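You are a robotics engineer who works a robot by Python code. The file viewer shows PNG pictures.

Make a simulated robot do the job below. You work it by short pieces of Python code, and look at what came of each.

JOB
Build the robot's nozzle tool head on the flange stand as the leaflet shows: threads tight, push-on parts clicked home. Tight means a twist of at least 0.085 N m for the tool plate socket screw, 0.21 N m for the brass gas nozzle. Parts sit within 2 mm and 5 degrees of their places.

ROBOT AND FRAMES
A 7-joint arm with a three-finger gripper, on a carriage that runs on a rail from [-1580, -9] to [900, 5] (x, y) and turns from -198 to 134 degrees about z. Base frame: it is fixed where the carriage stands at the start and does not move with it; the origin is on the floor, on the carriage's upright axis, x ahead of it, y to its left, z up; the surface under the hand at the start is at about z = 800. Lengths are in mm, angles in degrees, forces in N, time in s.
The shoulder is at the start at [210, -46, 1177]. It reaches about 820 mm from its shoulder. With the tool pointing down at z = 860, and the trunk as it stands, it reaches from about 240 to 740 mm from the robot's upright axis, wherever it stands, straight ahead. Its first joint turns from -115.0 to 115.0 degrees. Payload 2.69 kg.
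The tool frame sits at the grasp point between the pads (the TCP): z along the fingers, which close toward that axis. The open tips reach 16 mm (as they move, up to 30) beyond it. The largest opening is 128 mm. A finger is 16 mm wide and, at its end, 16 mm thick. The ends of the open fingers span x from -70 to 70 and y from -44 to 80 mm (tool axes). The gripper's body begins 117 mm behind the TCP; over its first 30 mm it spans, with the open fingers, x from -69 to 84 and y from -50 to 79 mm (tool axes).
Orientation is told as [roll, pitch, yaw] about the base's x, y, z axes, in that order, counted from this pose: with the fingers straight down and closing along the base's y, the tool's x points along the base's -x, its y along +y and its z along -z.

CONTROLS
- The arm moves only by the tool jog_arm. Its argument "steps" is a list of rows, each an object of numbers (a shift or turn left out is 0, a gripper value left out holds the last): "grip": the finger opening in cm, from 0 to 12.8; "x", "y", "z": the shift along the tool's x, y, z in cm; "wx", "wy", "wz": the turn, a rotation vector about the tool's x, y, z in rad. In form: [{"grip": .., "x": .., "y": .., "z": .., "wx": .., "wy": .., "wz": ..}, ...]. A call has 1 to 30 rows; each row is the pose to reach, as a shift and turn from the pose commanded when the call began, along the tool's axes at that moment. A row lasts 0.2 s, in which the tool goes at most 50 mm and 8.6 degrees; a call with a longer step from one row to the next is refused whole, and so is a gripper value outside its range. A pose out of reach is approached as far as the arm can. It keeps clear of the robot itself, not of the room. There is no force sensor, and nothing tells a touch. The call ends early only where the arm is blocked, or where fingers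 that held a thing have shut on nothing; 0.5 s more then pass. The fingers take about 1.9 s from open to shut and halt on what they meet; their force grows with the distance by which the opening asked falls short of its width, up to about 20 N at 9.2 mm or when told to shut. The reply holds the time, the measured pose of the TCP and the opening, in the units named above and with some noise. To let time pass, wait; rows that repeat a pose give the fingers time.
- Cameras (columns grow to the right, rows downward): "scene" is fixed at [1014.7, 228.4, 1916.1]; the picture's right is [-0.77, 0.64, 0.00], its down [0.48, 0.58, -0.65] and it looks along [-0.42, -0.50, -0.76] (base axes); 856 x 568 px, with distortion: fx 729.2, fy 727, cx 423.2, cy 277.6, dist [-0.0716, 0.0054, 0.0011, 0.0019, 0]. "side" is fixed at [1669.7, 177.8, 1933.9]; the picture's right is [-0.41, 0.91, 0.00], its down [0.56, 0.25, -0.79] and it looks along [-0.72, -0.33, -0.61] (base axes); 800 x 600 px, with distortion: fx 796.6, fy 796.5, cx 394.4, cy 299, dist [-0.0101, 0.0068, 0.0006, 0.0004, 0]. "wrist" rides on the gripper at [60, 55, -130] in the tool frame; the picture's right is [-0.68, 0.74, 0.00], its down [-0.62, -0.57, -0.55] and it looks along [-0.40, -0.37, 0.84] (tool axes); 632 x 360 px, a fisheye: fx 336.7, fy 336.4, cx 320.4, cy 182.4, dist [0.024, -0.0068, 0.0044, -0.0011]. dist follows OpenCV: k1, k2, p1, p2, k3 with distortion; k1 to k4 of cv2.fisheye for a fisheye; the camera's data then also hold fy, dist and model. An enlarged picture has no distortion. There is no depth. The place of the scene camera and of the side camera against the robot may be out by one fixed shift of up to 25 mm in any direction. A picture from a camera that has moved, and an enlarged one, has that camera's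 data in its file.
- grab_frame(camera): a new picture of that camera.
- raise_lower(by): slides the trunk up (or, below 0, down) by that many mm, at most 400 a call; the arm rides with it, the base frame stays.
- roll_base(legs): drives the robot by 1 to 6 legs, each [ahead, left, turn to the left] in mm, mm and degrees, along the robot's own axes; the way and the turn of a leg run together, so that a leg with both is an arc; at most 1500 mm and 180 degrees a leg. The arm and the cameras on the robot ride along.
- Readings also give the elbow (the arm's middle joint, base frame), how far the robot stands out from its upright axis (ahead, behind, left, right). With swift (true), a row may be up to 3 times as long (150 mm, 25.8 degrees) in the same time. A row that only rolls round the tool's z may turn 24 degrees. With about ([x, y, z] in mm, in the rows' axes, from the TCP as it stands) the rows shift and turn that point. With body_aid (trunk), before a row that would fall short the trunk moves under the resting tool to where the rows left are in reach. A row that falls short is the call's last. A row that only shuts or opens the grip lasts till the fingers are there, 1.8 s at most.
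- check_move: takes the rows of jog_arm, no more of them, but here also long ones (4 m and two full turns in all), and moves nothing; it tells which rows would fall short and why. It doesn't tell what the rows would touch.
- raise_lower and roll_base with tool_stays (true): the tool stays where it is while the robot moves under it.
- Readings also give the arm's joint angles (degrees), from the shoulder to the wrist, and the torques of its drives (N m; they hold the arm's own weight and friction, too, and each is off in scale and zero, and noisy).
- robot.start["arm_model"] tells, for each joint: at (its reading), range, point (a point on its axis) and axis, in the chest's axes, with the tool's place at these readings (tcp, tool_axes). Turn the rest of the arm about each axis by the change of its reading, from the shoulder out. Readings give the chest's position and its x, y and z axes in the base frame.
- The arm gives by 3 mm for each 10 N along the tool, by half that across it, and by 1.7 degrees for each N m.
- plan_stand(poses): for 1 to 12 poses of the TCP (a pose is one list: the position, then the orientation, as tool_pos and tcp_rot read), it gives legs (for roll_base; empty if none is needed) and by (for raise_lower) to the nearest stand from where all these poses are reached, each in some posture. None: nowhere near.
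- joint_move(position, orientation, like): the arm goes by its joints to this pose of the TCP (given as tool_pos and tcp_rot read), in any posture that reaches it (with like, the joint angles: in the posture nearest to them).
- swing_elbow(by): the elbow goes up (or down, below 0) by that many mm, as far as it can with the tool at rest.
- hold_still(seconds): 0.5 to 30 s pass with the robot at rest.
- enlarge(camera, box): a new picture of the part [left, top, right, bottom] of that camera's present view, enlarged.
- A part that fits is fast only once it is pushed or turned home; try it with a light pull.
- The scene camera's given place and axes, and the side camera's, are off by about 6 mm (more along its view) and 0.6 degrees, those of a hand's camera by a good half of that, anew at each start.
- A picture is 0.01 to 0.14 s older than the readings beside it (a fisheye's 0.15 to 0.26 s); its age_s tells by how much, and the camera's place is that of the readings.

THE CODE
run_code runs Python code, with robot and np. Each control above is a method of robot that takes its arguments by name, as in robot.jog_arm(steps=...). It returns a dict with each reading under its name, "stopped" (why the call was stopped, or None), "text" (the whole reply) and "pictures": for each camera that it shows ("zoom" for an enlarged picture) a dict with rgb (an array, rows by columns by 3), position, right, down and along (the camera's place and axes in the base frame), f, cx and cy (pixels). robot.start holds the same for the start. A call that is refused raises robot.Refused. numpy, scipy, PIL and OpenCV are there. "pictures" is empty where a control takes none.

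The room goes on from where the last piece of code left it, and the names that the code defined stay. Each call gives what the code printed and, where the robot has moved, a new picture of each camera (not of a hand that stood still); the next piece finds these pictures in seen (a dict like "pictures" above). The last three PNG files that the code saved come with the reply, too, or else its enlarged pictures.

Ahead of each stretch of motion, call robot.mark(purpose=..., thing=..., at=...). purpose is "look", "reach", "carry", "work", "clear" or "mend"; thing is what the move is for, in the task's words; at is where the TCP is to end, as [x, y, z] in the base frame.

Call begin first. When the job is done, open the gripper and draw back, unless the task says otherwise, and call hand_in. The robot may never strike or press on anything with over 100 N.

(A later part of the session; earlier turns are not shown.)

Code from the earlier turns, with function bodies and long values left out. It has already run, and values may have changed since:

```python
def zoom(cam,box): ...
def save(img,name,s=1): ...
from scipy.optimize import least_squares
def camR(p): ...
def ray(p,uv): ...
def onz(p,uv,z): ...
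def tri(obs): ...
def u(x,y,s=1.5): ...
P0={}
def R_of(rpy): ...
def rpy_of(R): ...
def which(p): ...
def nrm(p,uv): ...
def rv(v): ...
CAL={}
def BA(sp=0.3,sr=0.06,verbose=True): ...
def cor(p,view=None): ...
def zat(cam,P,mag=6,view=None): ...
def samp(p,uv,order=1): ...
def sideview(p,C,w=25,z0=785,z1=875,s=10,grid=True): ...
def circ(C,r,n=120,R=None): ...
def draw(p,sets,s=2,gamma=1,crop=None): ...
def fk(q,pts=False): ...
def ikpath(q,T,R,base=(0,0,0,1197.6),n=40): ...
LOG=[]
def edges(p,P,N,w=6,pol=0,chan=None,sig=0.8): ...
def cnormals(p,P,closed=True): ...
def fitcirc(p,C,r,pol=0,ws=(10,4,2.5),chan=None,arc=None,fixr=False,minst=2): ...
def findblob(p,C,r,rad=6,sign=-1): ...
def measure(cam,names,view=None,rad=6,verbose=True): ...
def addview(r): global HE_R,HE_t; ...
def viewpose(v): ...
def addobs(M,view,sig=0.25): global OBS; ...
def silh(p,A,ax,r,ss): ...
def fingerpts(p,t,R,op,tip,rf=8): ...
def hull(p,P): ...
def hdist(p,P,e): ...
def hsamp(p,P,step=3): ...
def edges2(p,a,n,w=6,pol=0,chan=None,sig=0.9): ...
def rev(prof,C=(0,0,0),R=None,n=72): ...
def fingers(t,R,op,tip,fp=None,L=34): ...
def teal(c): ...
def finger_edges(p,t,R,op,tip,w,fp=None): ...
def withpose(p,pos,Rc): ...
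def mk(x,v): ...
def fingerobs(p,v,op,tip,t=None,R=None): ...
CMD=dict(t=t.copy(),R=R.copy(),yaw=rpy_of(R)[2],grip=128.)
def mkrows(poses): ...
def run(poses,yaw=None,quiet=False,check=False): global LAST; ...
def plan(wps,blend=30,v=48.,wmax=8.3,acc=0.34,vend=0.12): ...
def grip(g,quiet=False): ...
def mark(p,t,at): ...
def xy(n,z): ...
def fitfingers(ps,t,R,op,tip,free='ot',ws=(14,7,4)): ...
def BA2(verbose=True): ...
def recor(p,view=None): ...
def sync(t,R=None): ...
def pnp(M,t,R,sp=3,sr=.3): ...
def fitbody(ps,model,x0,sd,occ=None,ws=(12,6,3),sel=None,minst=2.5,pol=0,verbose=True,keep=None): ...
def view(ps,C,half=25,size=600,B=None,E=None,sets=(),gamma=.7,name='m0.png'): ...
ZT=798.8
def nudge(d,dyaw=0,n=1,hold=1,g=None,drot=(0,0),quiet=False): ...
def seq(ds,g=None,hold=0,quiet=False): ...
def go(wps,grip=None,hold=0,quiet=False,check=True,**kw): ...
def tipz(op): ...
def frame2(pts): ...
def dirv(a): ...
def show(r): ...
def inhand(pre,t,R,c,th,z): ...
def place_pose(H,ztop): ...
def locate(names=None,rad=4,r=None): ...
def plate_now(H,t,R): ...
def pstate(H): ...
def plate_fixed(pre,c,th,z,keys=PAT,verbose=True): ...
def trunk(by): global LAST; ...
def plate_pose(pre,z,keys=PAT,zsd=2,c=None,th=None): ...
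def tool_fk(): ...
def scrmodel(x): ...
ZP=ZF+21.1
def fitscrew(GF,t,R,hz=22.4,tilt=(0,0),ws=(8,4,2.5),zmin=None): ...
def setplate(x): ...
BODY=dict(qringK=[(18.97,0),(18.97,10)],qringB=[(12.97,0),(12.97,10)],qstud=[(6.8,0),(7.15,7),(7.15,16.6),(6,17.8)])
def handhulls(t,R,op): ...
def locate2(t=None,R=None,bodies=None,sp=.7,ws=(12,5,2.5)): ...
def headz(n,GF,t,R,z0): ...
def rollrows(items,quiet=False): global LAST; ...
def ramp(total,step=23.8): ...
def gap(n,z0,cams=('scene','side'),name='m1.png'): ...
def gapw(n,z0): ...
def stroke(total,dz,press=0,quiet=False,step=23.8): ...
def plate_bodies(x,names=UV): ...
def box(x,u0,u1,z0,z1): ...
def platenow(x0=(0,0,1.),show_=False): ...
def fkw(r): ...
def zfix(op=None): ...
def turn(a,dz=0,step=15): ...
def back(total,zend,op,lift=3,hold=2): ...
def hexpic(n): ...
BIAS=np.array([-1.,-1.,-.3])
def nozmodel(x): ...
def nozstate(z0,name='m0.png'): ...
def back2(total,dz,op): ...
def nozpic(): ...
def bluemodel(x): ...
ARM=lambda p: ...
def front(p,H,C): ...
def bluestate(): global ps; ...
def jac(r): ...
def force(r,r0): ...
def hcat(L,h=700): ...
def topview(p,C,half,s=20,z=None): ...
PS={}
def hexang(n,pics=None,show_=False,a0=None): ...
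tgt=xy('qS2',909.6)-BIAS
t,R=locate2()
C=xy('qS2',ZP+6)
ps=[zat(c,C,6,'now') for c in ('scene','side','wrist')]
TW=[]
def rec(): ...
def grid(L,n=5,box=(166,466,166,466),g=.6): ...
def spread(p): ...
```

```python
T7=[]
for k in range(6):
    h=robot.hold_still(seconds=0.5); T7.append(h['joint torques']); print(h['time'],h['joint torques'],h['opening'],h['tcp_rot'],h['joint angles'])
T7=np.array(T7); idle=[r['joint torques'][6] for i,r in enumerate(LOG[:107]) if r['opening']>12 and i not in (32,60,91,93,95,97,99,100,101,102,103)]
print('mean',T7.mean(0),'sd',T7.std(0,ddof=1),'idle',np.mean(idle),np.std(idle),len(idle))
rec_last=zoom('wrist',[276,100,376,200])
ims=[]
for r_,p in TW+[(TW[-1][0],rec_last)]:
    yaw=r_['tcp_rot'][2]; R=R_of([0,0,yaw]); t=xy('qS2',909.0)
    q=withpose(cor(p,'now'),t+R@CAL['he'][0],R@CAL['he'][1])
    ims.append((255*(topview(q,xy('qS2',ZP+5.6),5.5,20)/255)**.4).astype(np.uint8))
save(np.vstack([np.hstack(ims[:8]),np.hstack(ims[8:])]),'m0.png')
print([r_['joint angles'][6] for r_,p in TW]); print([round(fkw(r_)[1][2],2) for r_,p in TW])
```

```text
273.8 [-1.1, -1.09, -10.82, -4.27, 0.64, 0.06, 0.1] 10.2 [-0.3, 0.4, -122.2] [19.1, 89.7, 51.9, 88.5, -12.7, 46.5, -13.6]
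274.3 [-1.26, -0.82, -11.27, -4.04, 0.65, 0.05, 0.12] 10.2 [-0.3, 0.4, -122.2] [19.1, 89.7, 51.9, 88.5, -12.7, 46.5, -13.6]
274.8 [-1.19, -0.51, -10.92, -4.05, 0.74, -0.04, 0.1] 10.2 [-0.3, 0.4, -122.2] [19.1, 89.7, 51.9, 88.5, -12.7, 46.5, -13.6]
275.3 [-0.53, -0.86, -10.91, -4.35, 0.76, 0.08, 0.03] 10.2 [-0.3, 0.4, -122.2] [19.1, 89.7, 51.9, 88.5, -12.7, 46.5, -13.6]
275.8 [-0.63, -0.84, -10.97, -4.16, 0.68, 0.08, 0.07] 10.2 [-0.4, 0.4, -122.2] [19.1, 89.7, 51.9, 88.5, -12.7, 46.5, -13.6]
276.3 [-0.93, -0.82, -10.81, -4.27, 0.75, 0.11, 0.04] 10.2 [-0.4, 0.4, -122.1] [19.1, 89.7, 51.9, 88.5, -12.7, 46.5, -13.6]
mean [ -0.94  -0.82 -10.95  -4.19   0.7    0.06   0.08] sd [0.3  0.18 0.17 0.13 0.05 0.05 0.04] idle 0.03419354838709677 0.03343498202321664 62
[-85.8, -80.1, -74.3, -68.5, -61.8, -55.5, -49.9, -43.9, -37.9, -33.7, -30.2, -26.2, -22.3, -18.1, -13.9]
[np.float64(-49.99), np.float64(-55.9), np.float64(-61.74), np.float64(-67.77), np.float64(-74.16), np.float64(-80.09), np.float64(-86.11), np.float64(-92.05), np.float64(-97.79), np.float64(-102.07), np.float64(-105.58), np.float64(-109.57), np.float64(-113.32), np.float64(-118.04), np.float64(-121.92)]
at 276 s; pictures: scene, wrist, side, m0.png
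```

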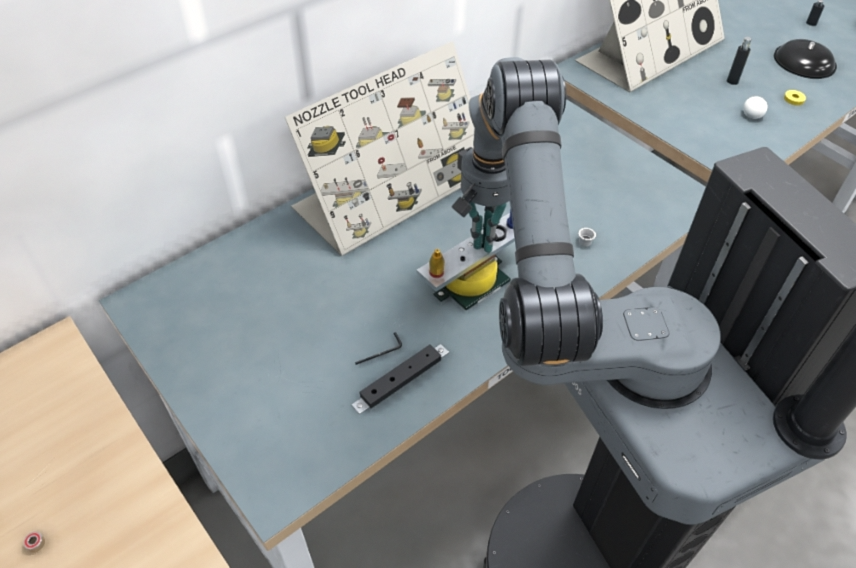

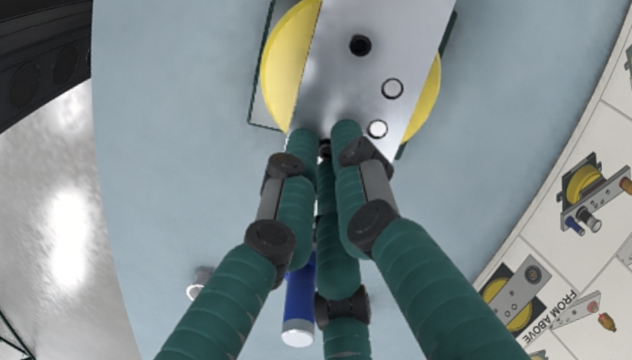

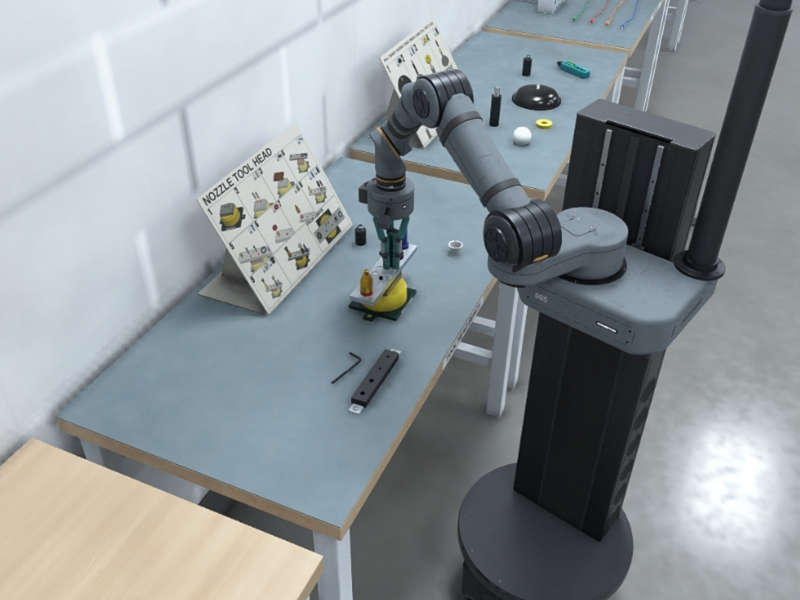

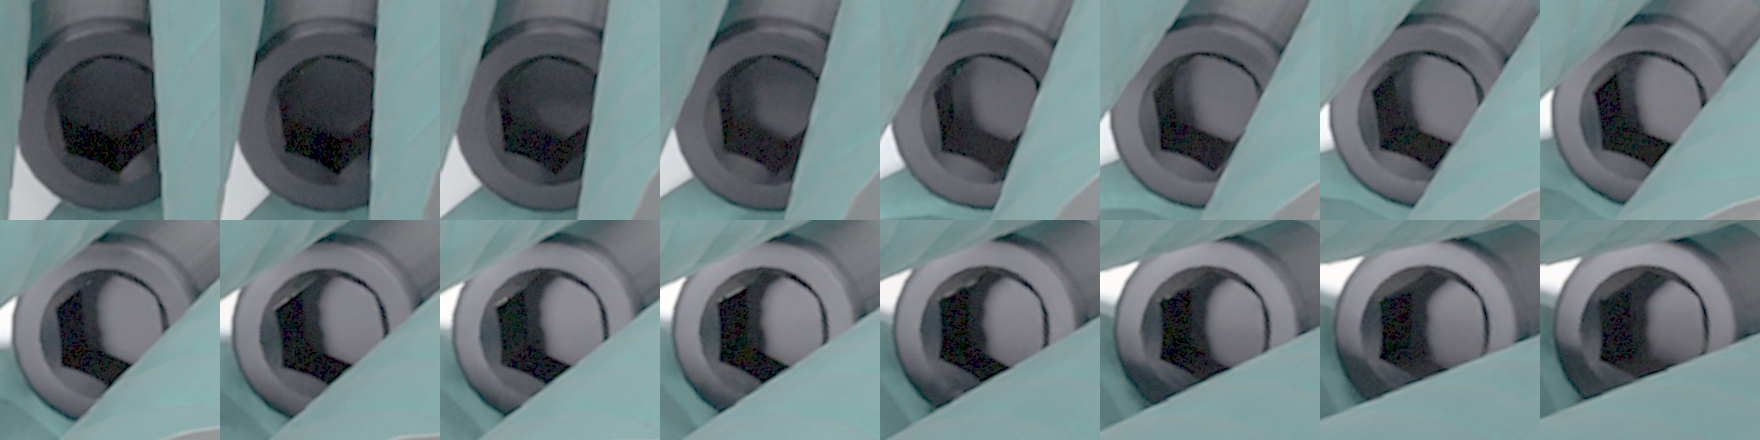

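```python
tgt=xy('qS1',909.3)-BIAS*[1,.7,1]
mark('reach','tool plate socket screw',xy('qS1',909.3))
grip(13.5,quiet=True)
r=go([(xy(CMD['t'],926),None,None),(xy(tgt,926),-105,18),(tgt,-105,None)],blend=[7,7],hold=3,v=24)
t,R=locate2(); print('off',t[:2]-P0['qS1'][:2],'tips',t[2]-27.5-ZP)
C=xy('qS2',ZP+6); ps=[zat(c,C,12,'now') for c in ('scene','side')]; hexang('qS2',ps); view(ps,C,half=12,name='m1.png')
C=xy('qS1',ZP+6); ps=[zat(c,C,6,'now') for c in ('scene','side','wrist')]; view(ps,C,half=25)
```

```text
t 279.0 fk [ 378.95 -449.87  909.93] [   0.08   -0.08 -105.09] rd [379.3, -450.4, 909.6] open 17.9 stopped None
   q [13.2, 89.6, 49.6, 93.7, -10.9, 42.6, -24.1] tq [-0.22, 0.43, -8.96, -2.98, 0.06, 0.03, 0.03] chest z 1196.4 [200.0, -150.0]
   cmd [ 380.31 -449.25  909.6 ] err [-1.01 -1.15  0.  ]
loc [ 378.95 -449.87  909.93] [   0.08   -0.08 -105.09] d [0. 0. 0. 0. 0. 0.] med 0.000 []
off [-0.36  0.08] tips 2.1820569701861814
qS2 scene centre [ 324.96 -450.09] corner at 30.1 AF 5.34
qS2 side centre [ 324.28 -449.53] corner at 25.0 AF 3.23
at 279 s; pictures: scene, wrist, side, m1.png, m0.png
```

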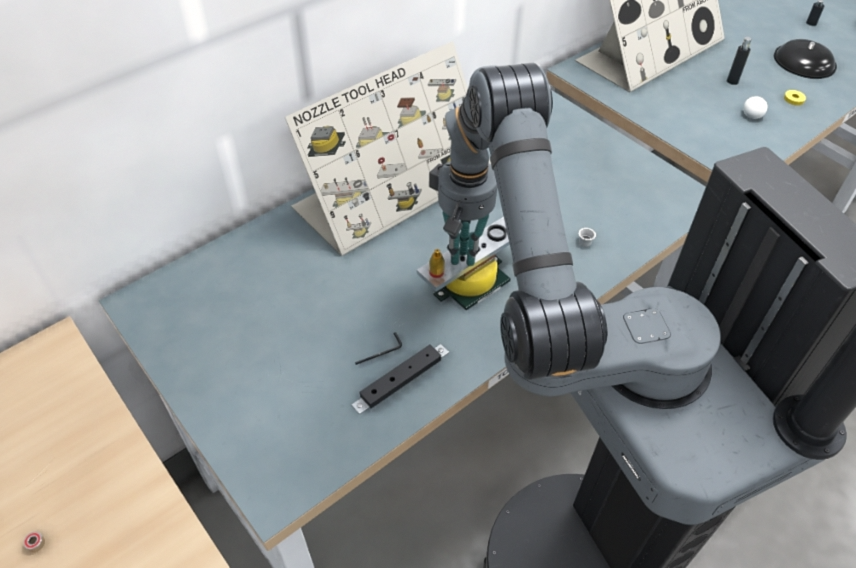

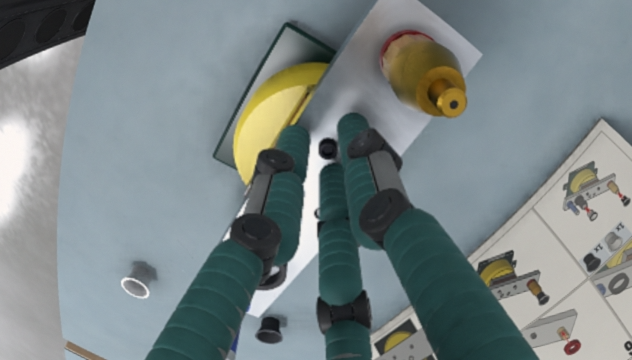

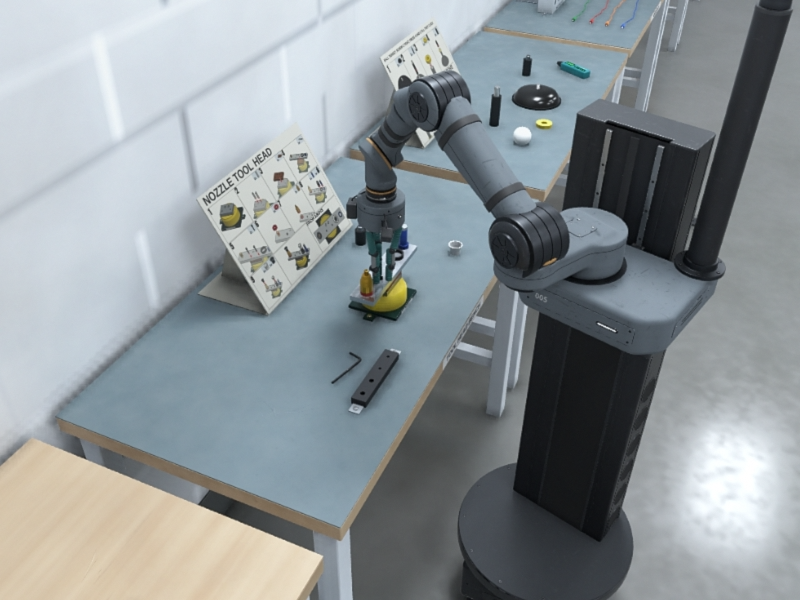

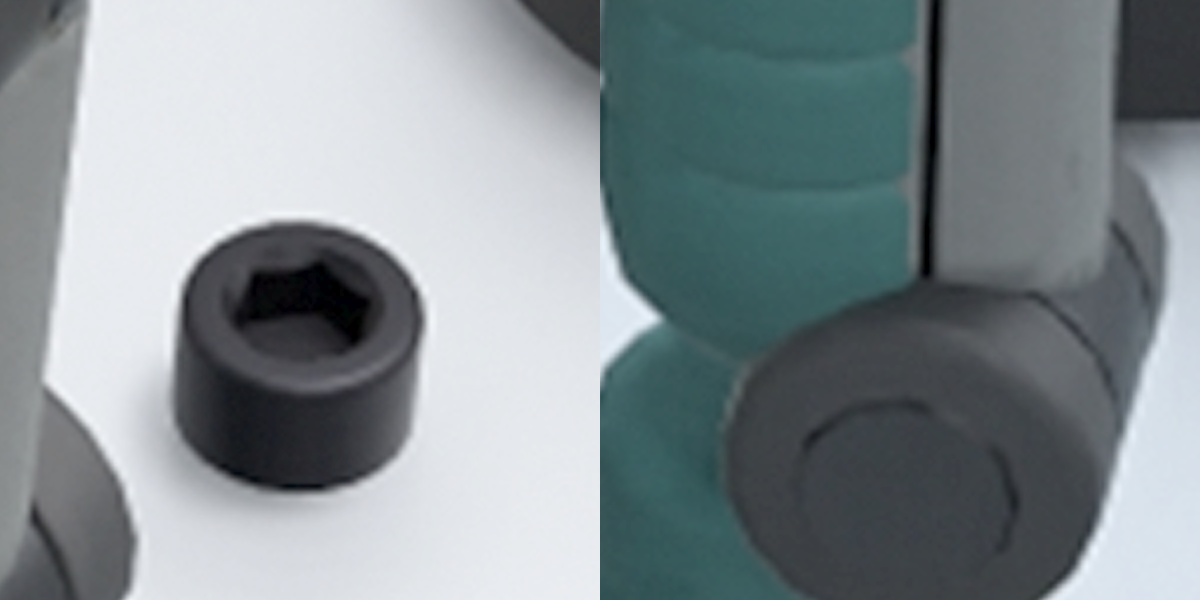

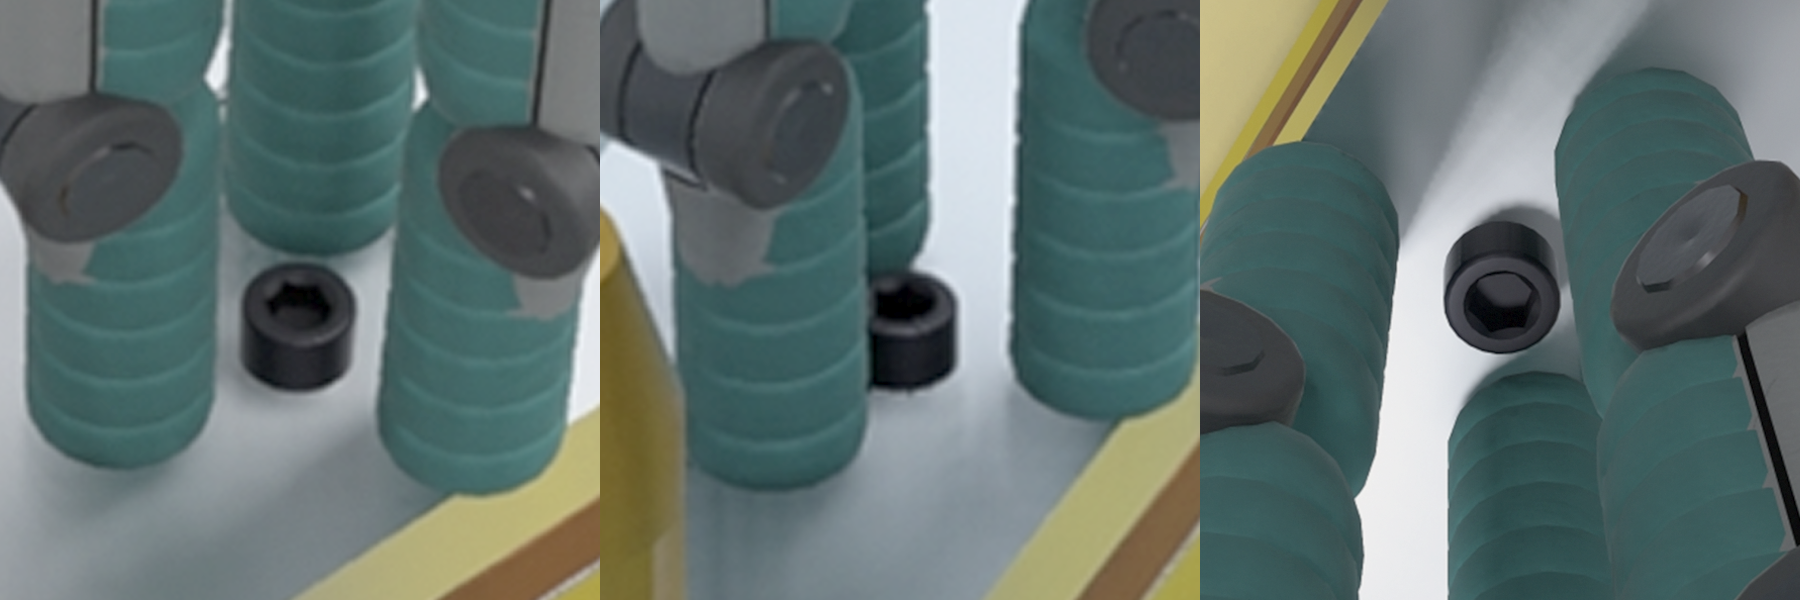

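```python
mark('work','tool plate socket screw',xy('qS1',909.4))
grip(0,quiet=True); TW=[]; rec()
def avg7(n=3):
    T=[LAST['joint torques'][6]]+[robot.hold_still(seconds=0.5)['joint torques'][6] for k in range(n)]; print('   J7',T,'net %.3f'%(np.mean(T)-0.036))
rollrows([(a,(0,0,0),None) for a in (6,13,18,21,22.5,23.5,24)],quiet=True); avg7(2); rec()
rollrows([(a,(0,0,0),None) for a in (1.5,2.5,3)],quiet=True); avg7(2); rec()
print(np.round([spread(p) for _,p in TW],1),[round(fkw(r_)[1][2],2) for r_,p in TW])
def hexstrip(n,z):
    ims=[]
    for r_,p in TW:
        yaw=r_['tcp_rot'][2]; R=R_of([0,0,yaw]); t=xy(n,z)
        q=withpose(cor(p,'now'),t+R@CAL['he'][0],R@CAL['he'][1])
        ims.append((255*(topview(q,xy(n,ZP+5.6),5.5,28)/255)**.4).astype(np.uint8))
    save(np.hstack(ims[-6:]),'m0.png')
hexstrip('qS1',909.8)
```

```text
-105.0 -104.9 open 9.5 tq [0.57, 0.27, -9.61, -3.41, -0.11, 0.09, 0.05] z 908.3
   J7 [0.13, 0.09, 0.08] net 0.064
-129.0 -129.0 open 9.5 tq [-1.86, -1.05, -9.91, -3.26, 1.07, 0.61, 0.13] z 908.4
   J7 [0.15, 0.21, 0.17] net 0.141
-132.0 -131.8 open 9.5 tq [-0.76, -0.49, -10.48, -4.05, 0.68, 0.24, 0.15] z 908.4
[72.6 70.  69.9] [np.float64(-104.74), np.float64(-129.07), np.float64(-131.77)]
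at 284 s; pictures: scene, wrist, side, m0.png
```

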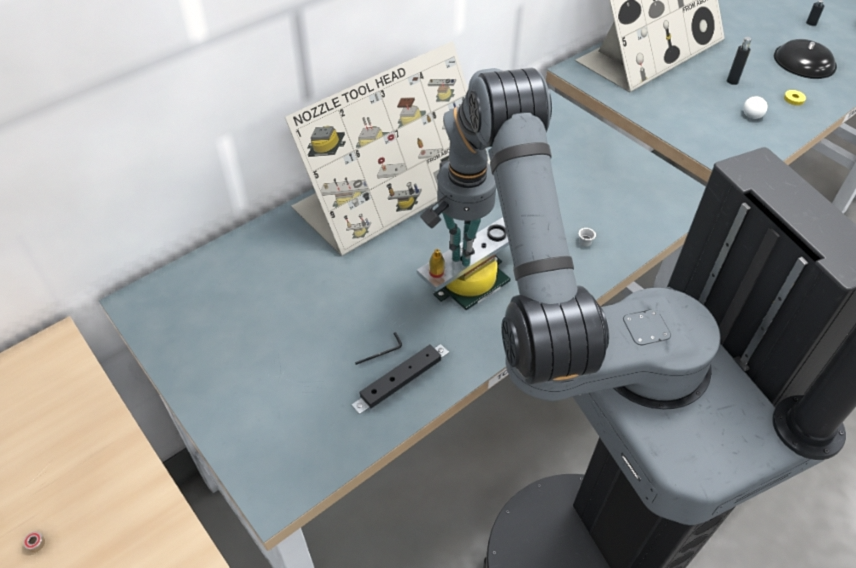

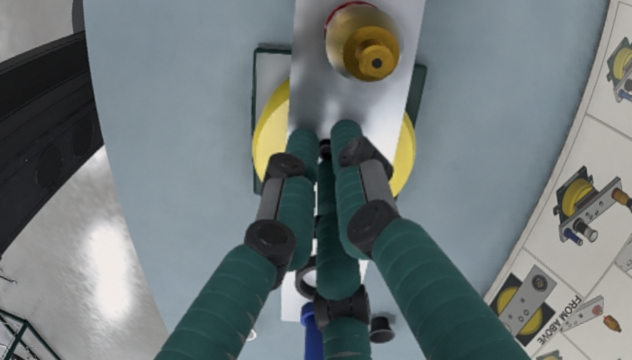

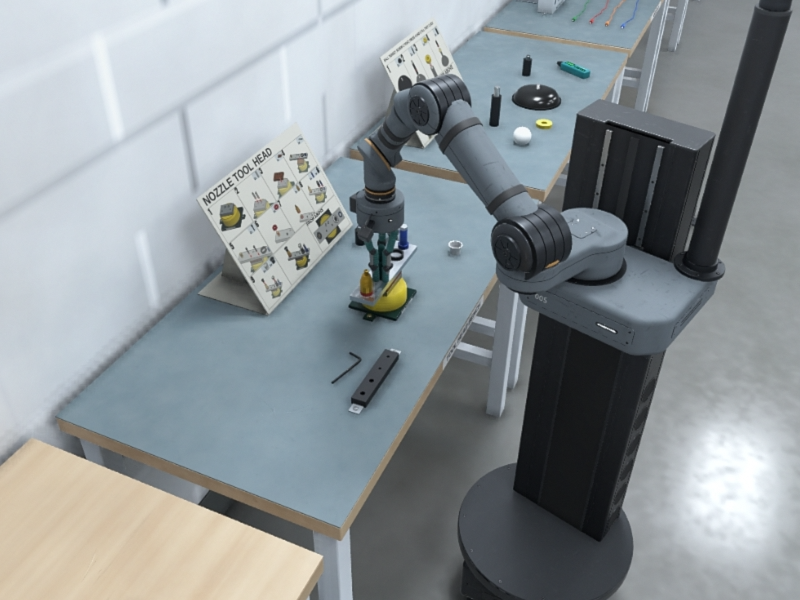

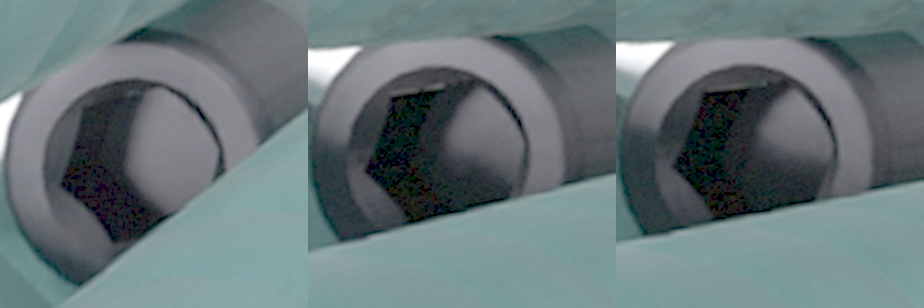

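```python
rollrows([(a,(0,0,0),None) for a in (2,3.5,4.5,5)],quiet=True); avg7(3); rec()
print(np.round([spread(p) for _,p in TW],1),[round(fkw(r_)[1][2],2) for r_,p in TW]); hexstrip('qS1',909.8)
# measure the black cylinder meanwhile
BLK=[(13.7,0),(14.5,.8),(14.5,39.4),(13.9,40)]; BOSS=[(9,40),(9,51.7),(8.3,52.5)]
def blkmodel(x): Rr=rv([x[3],x[4],0]); return [rev(BLK,x[:3],Rr),rev(BOSS,x[:3],Rr)]
C=xy('black',ZT+25); pbk=[zat(c,C,8,'now') for c in ('scene','side')]
view(pbk,C,half=40,B=blkmodel([*P0['black'][:2],ZT,0,0]),name='m1.png')
```

```text
J7 [0.06, 0.1, 0.04, 0.09] net 0.037
-137.0 -136.8 open 9.5 tq [-0.93, -0.02, -10.65, -3.35, 0.38, 0.16, 0.06] z 908.5
[72.6 70.  69.9 71.4] [np.float64(-104.74), np.float64(-129.07), np.float64(-131.77), np.float64(-136.82)]
at 287 s; pictures: scene, wrist, side, m0.png, m1.png
```

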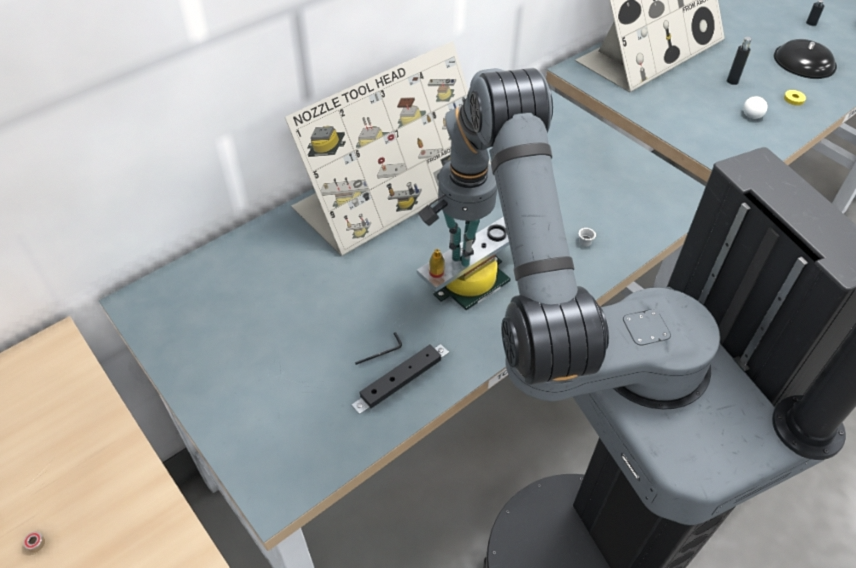

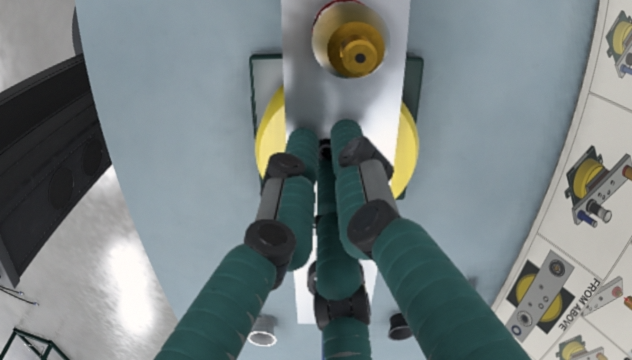

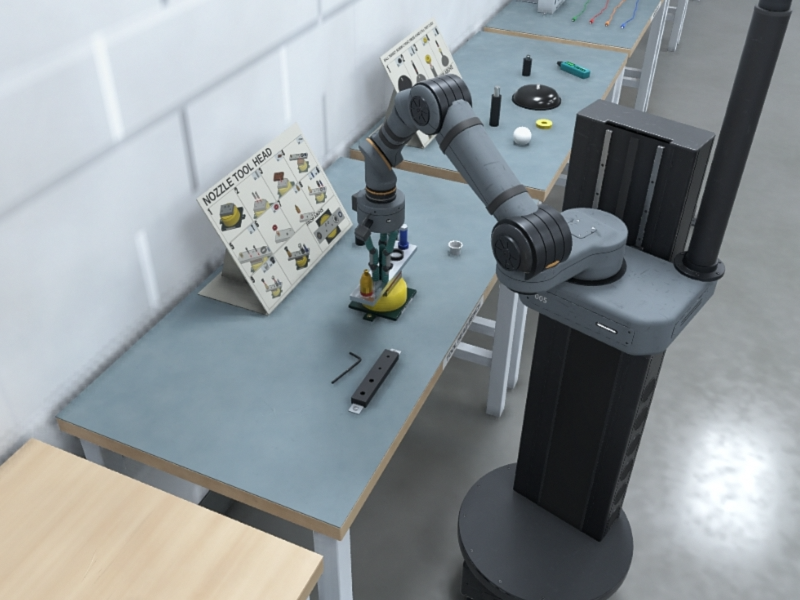

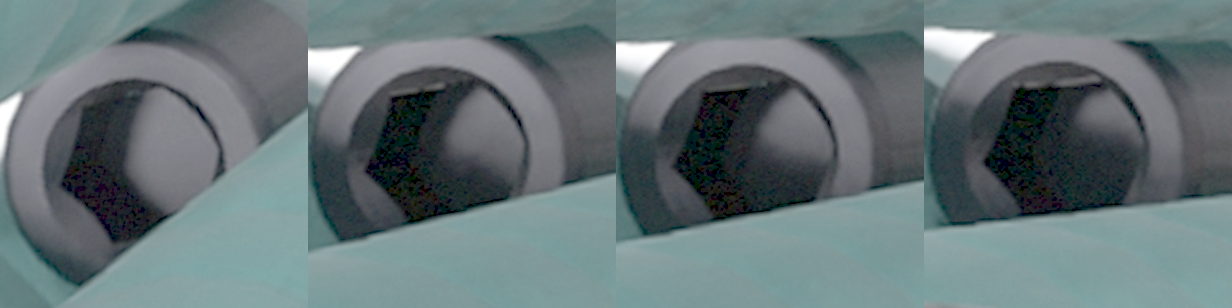

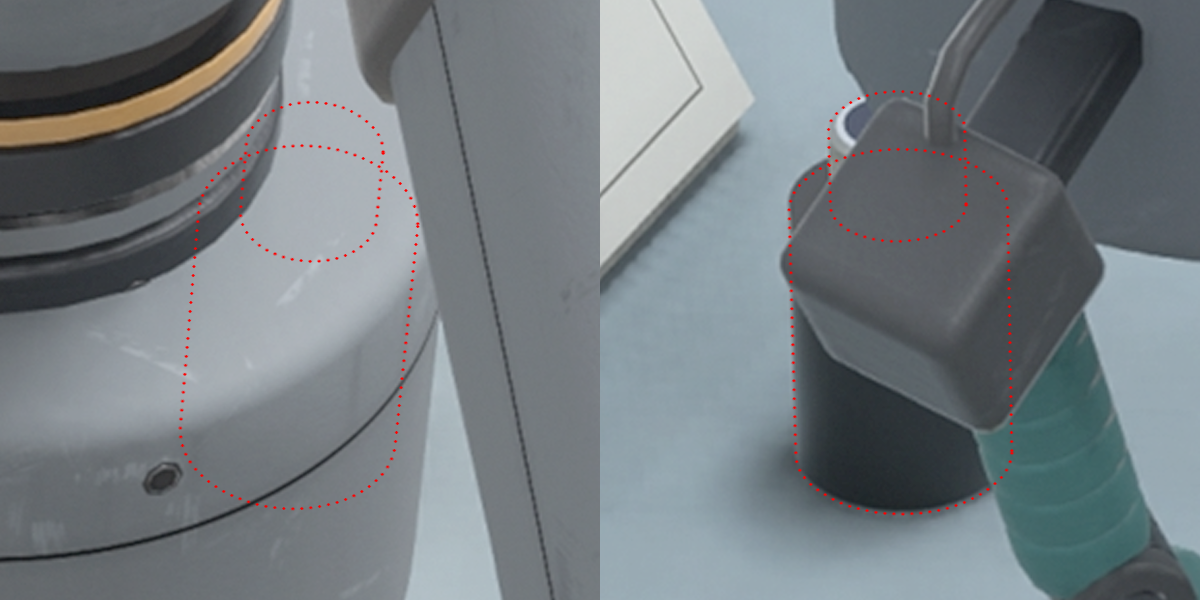

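```python
for k in range(3):
    rollrows([(a,(0,0,0),None) for a in (2,3.5,4.5,5)],quiet=True); avg7(1); rec()
print(np.round([spread(p) for _,p in TW],1),[round(fkw(r_)[1][2],2) for r_,p in TW]); hexstrip('qS1',909.8)
```

```text
J7 [0.1, 0.02] net 0.024
-142.0 -141.9 open 9.9 tq [-0.21, -0.47, -10.25, -3.25, 0.28, 0.6, 0.1] z 908.5
   J7 [0.1, 0.09] net 0.059
-147.0 -146.7 open 9.9 tq [-0.47, -0.13, -10.42, -3.25, 0.35, 0.7, 0.1] z 908.5
   J7 [0.16, 0.12] net 0.104
-152.0 -151.5 open 9.7 tq [-0.91, -0.49, -9.8, -2.71, 0.74, 0.47, 0.16] z 908.4
[72.6 70.  69.9 71.4 72.3 71.2 69.4] [np.float64(-104.74), np.float64(-129.07), np.float64(-131.77), np.float64(-136.82), np.float64(-141.81), np.float64(-146.78), np.float64(-151.57)]
at 291 s; pictures: scene, wrist, side, m0.png
```

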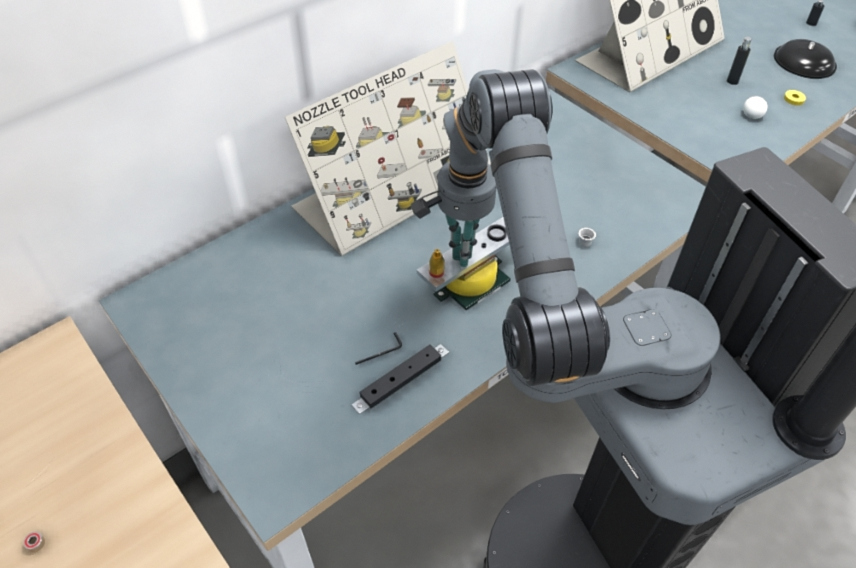

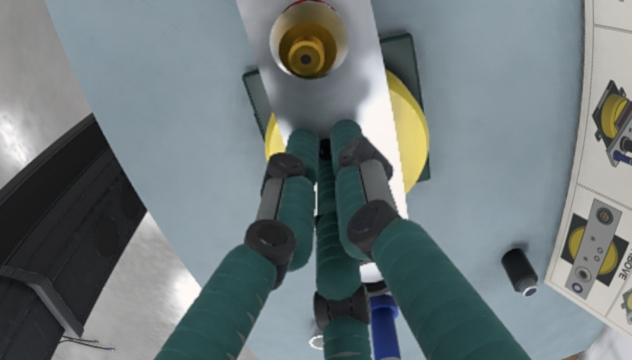

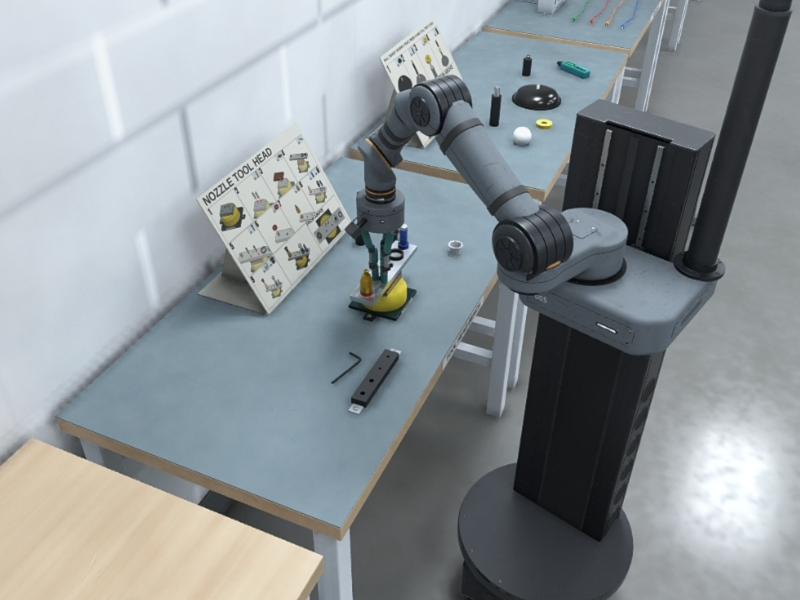

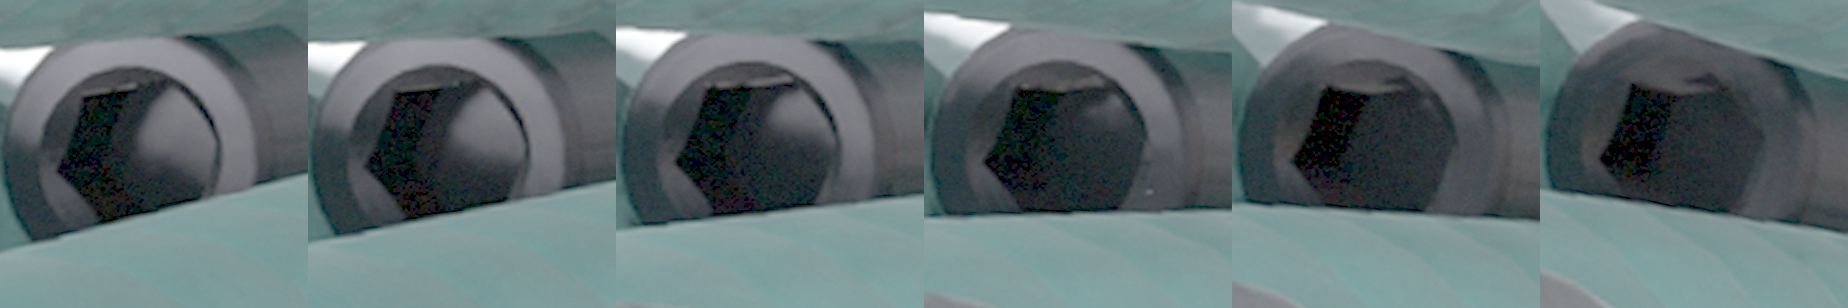

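```python
mark('clear','tool plate socket screw',xy('qS1',935))
grip(15,quiet=True)
tgt=xy('black',848.3)-[-1.3,-.8,-.6]
mark('reach','black cylinder (push-on part)',xy('black',848.3))
r=go([(xy(CMD['t'],938),None,None),([320,-530,938],-130,44),(xy(tgt,910),-100,None),(tgt,-100,None)],blend=[12,40,22],hold=3)
t,R=tool_fk(); op=LAST['opening']
C=xy('black',ZT+25); ps=[zat(c,C,6 if c!='wrist' else 4,'now') for c in ('scene','side','wrist')]
view(ps,C,half=45,B=blkmodel([*P0['black'][:2],ZT,0,0]))
for n in ('qS1','qS2'): hexang(n)
t,R=zfix(); print(t[:2]-P0['black'][:2])
```

```text
t 294.8 fk [ 158.77 -611.49  847.35] [  -0.05    0.21 -100.05] rd [157.3, -612.2, 847.3] open 43.8 stopped None
   q [79.5, 25.8, 82.0, 34.4, -21.2, 75.2, -41.5] tq [-0.45, 0.49, -12.99, -4.47, 0.14, 0.04, 0.03] chest z 1194.3 [220.0, -140.0]
   cmd [ 158.45 -611.65  848.9 ] err [-1.15 -0.55 -1.6 ]
qS1 scene centre [ 379.35 -449.63] corner at 10.0 AF 5.11
qS1 side centre [ 379.39 -449.86] corner at 6.0 AF 4.95
qS2 scene centre [ 325.2  -450.06] corner at 32.7 AF 5.13
qS2 side centre [ 325.33 -450.14] corner at 28.9 AF 4.99
fingers [ 157.84 -612.58  847.04] fk diff [-0.93 -1.09 -0.31] err [-0.61 -0.93 -1.86] tips over plate (shut) -60.71 117
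[ 0.69 -0.13]
at 295 s; pictures: scene, wrist, side, m0.png
```

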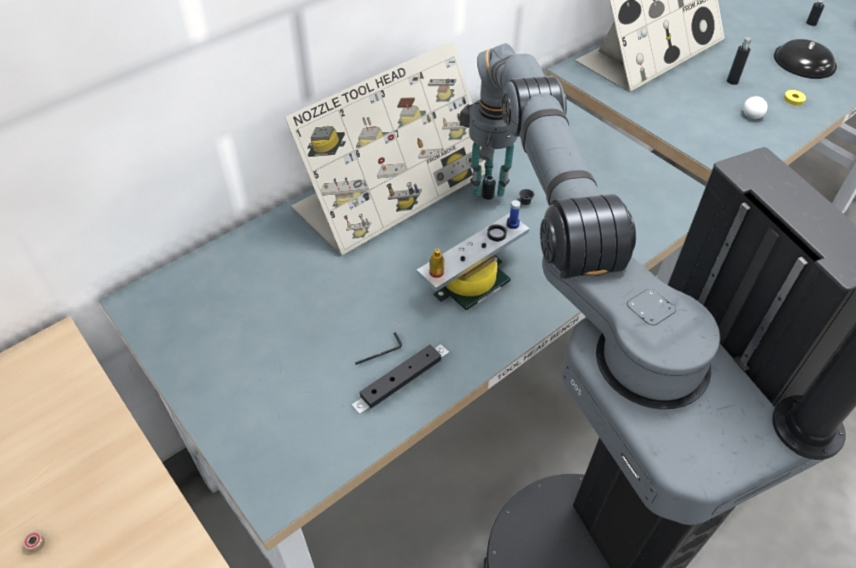

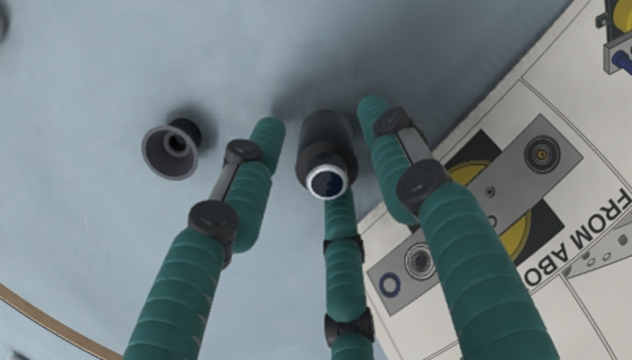

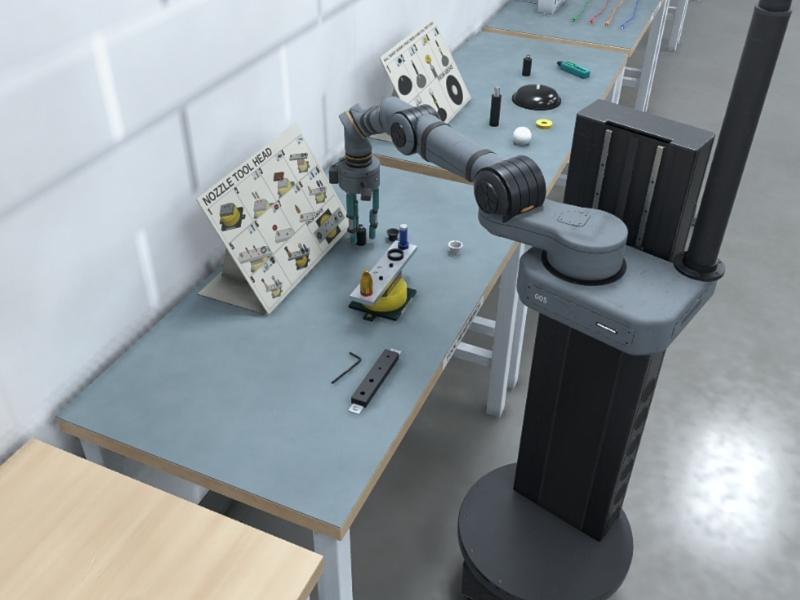

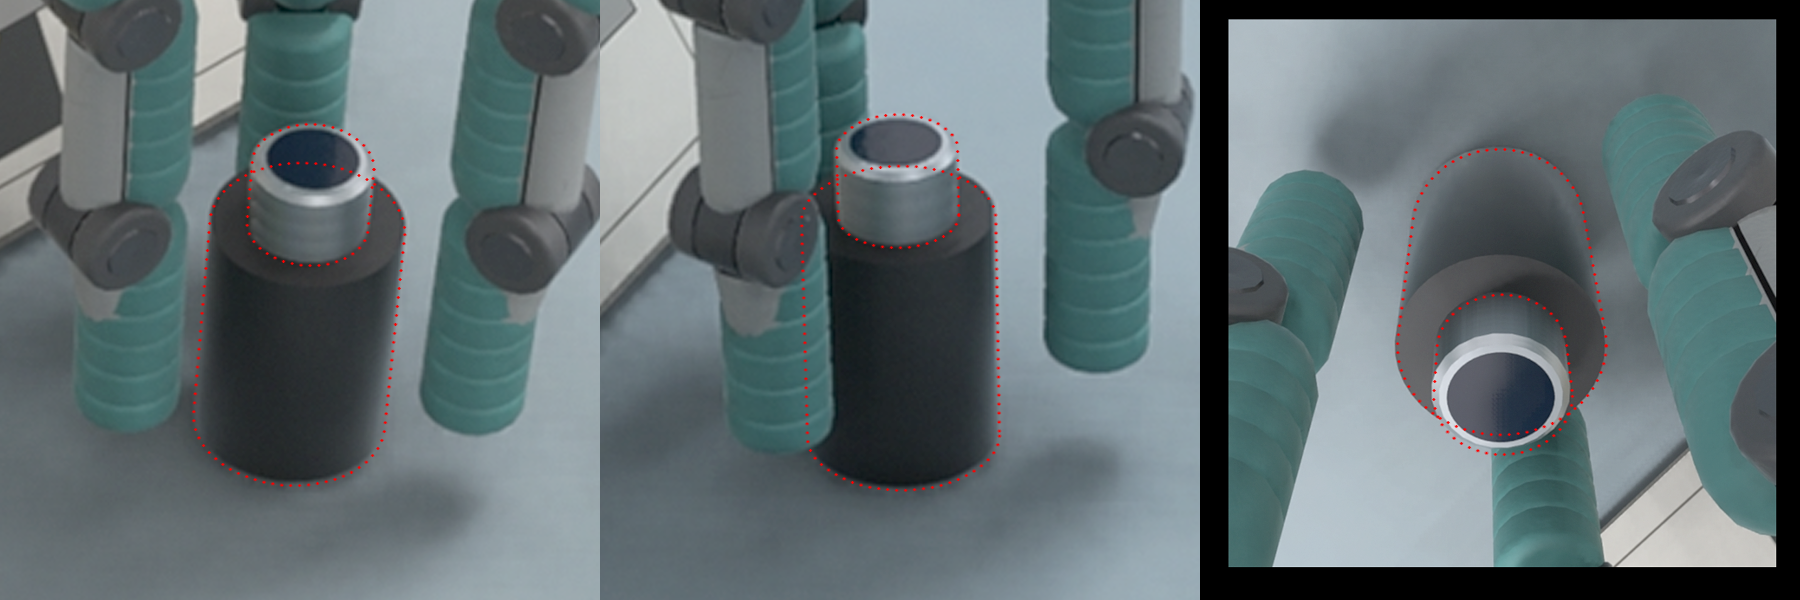

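```python
C=xy('cupK',ZT+12); pcK=[zat(c,C,8 if c!='wrist' else 6,'now') for c in ('scene','side','wrist')]; view(pcK,C,half=26,gamma=.5,name='m1.png')
xb=fitbody(ps[:2],blkmodel,[*P0['black'][:2],ZT,0,0],[2,2,1,.1,.1],occ=lambda p:front(p,handhulls(t,R,op),t),ws=(8,4,3))
grip(0)
tgt=xy('qringK',890.3+4+48.3)-[-.6,-.5,-1]
mark('carry','black cylinder (push-on part)',xy('qringK',928.5))
r=go([(xy(CMD['t'],885),None,None),([tgt[0],-555,958],-90,None),(xy(tgt,958),-90,None),(tgt,None,None)],blend=[25,45,12],hold=3)
t,R=tool_fk(); op=LAST['opening']; rfree=dict(LOG[-1])
C=xy('qringK',900); ps=[zat(c,C,6 if c!='wrist' else 4,'now') for c in ('scene','side','wrist')]
view(ps,C,half=40,B=blkmodel([t[0],t[1],t[2]-48.3,0,0])+[rev(BODY['qringK'],P0['qringK'])])
```

```text
fit [ 155.74 -613.75  798.55   -2.      2.85] d [-1.41 -1.3  -0.25 -2.    2.85] med 0.104 [('scene', 146), ('scene', 40), ('side', 109), ('side', 40)]
t 295.8 fk [ 158.44 -611.75  847.35] [  -0.1     0.15 -100.  ] rd [157.3, -612.3, 847.3] open 28.1 stopped None
   q [79.5, 25.8, 82.0, 34.4, -21.2, 75.1, -41.5] tq [0.02, 0.17, -13.05, -4.95, 0.04, 0.1, -0.01] chest z 1194.3 [220.0, -140.0]
   cmd [ 158.45 -611.65  848.9 ] err [-1.15 -0.65 -1.6 ]
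t 298.3 fk [ 284.56 -459.25  943.8 ] [ -0.08   0.26 -89.88] rd [284.7, -459.6, 943.5] open 28.1 stopped None
   q [33.0, 79.2, 45.7, 91.1, -13.6, 50.5, -50.6] tq [-0.28, 0.07, -10.42, -4.51, 0.04, 0.05, 0.03] chest z 1194.4 [230.0, -120.0]
   cmd [ 284.88 -457.52  943.6 ] err [-0.18 -2.08 -0.1 ]
at 298 s; pictures: scene, wrist, side, m1.png, m0.png
```

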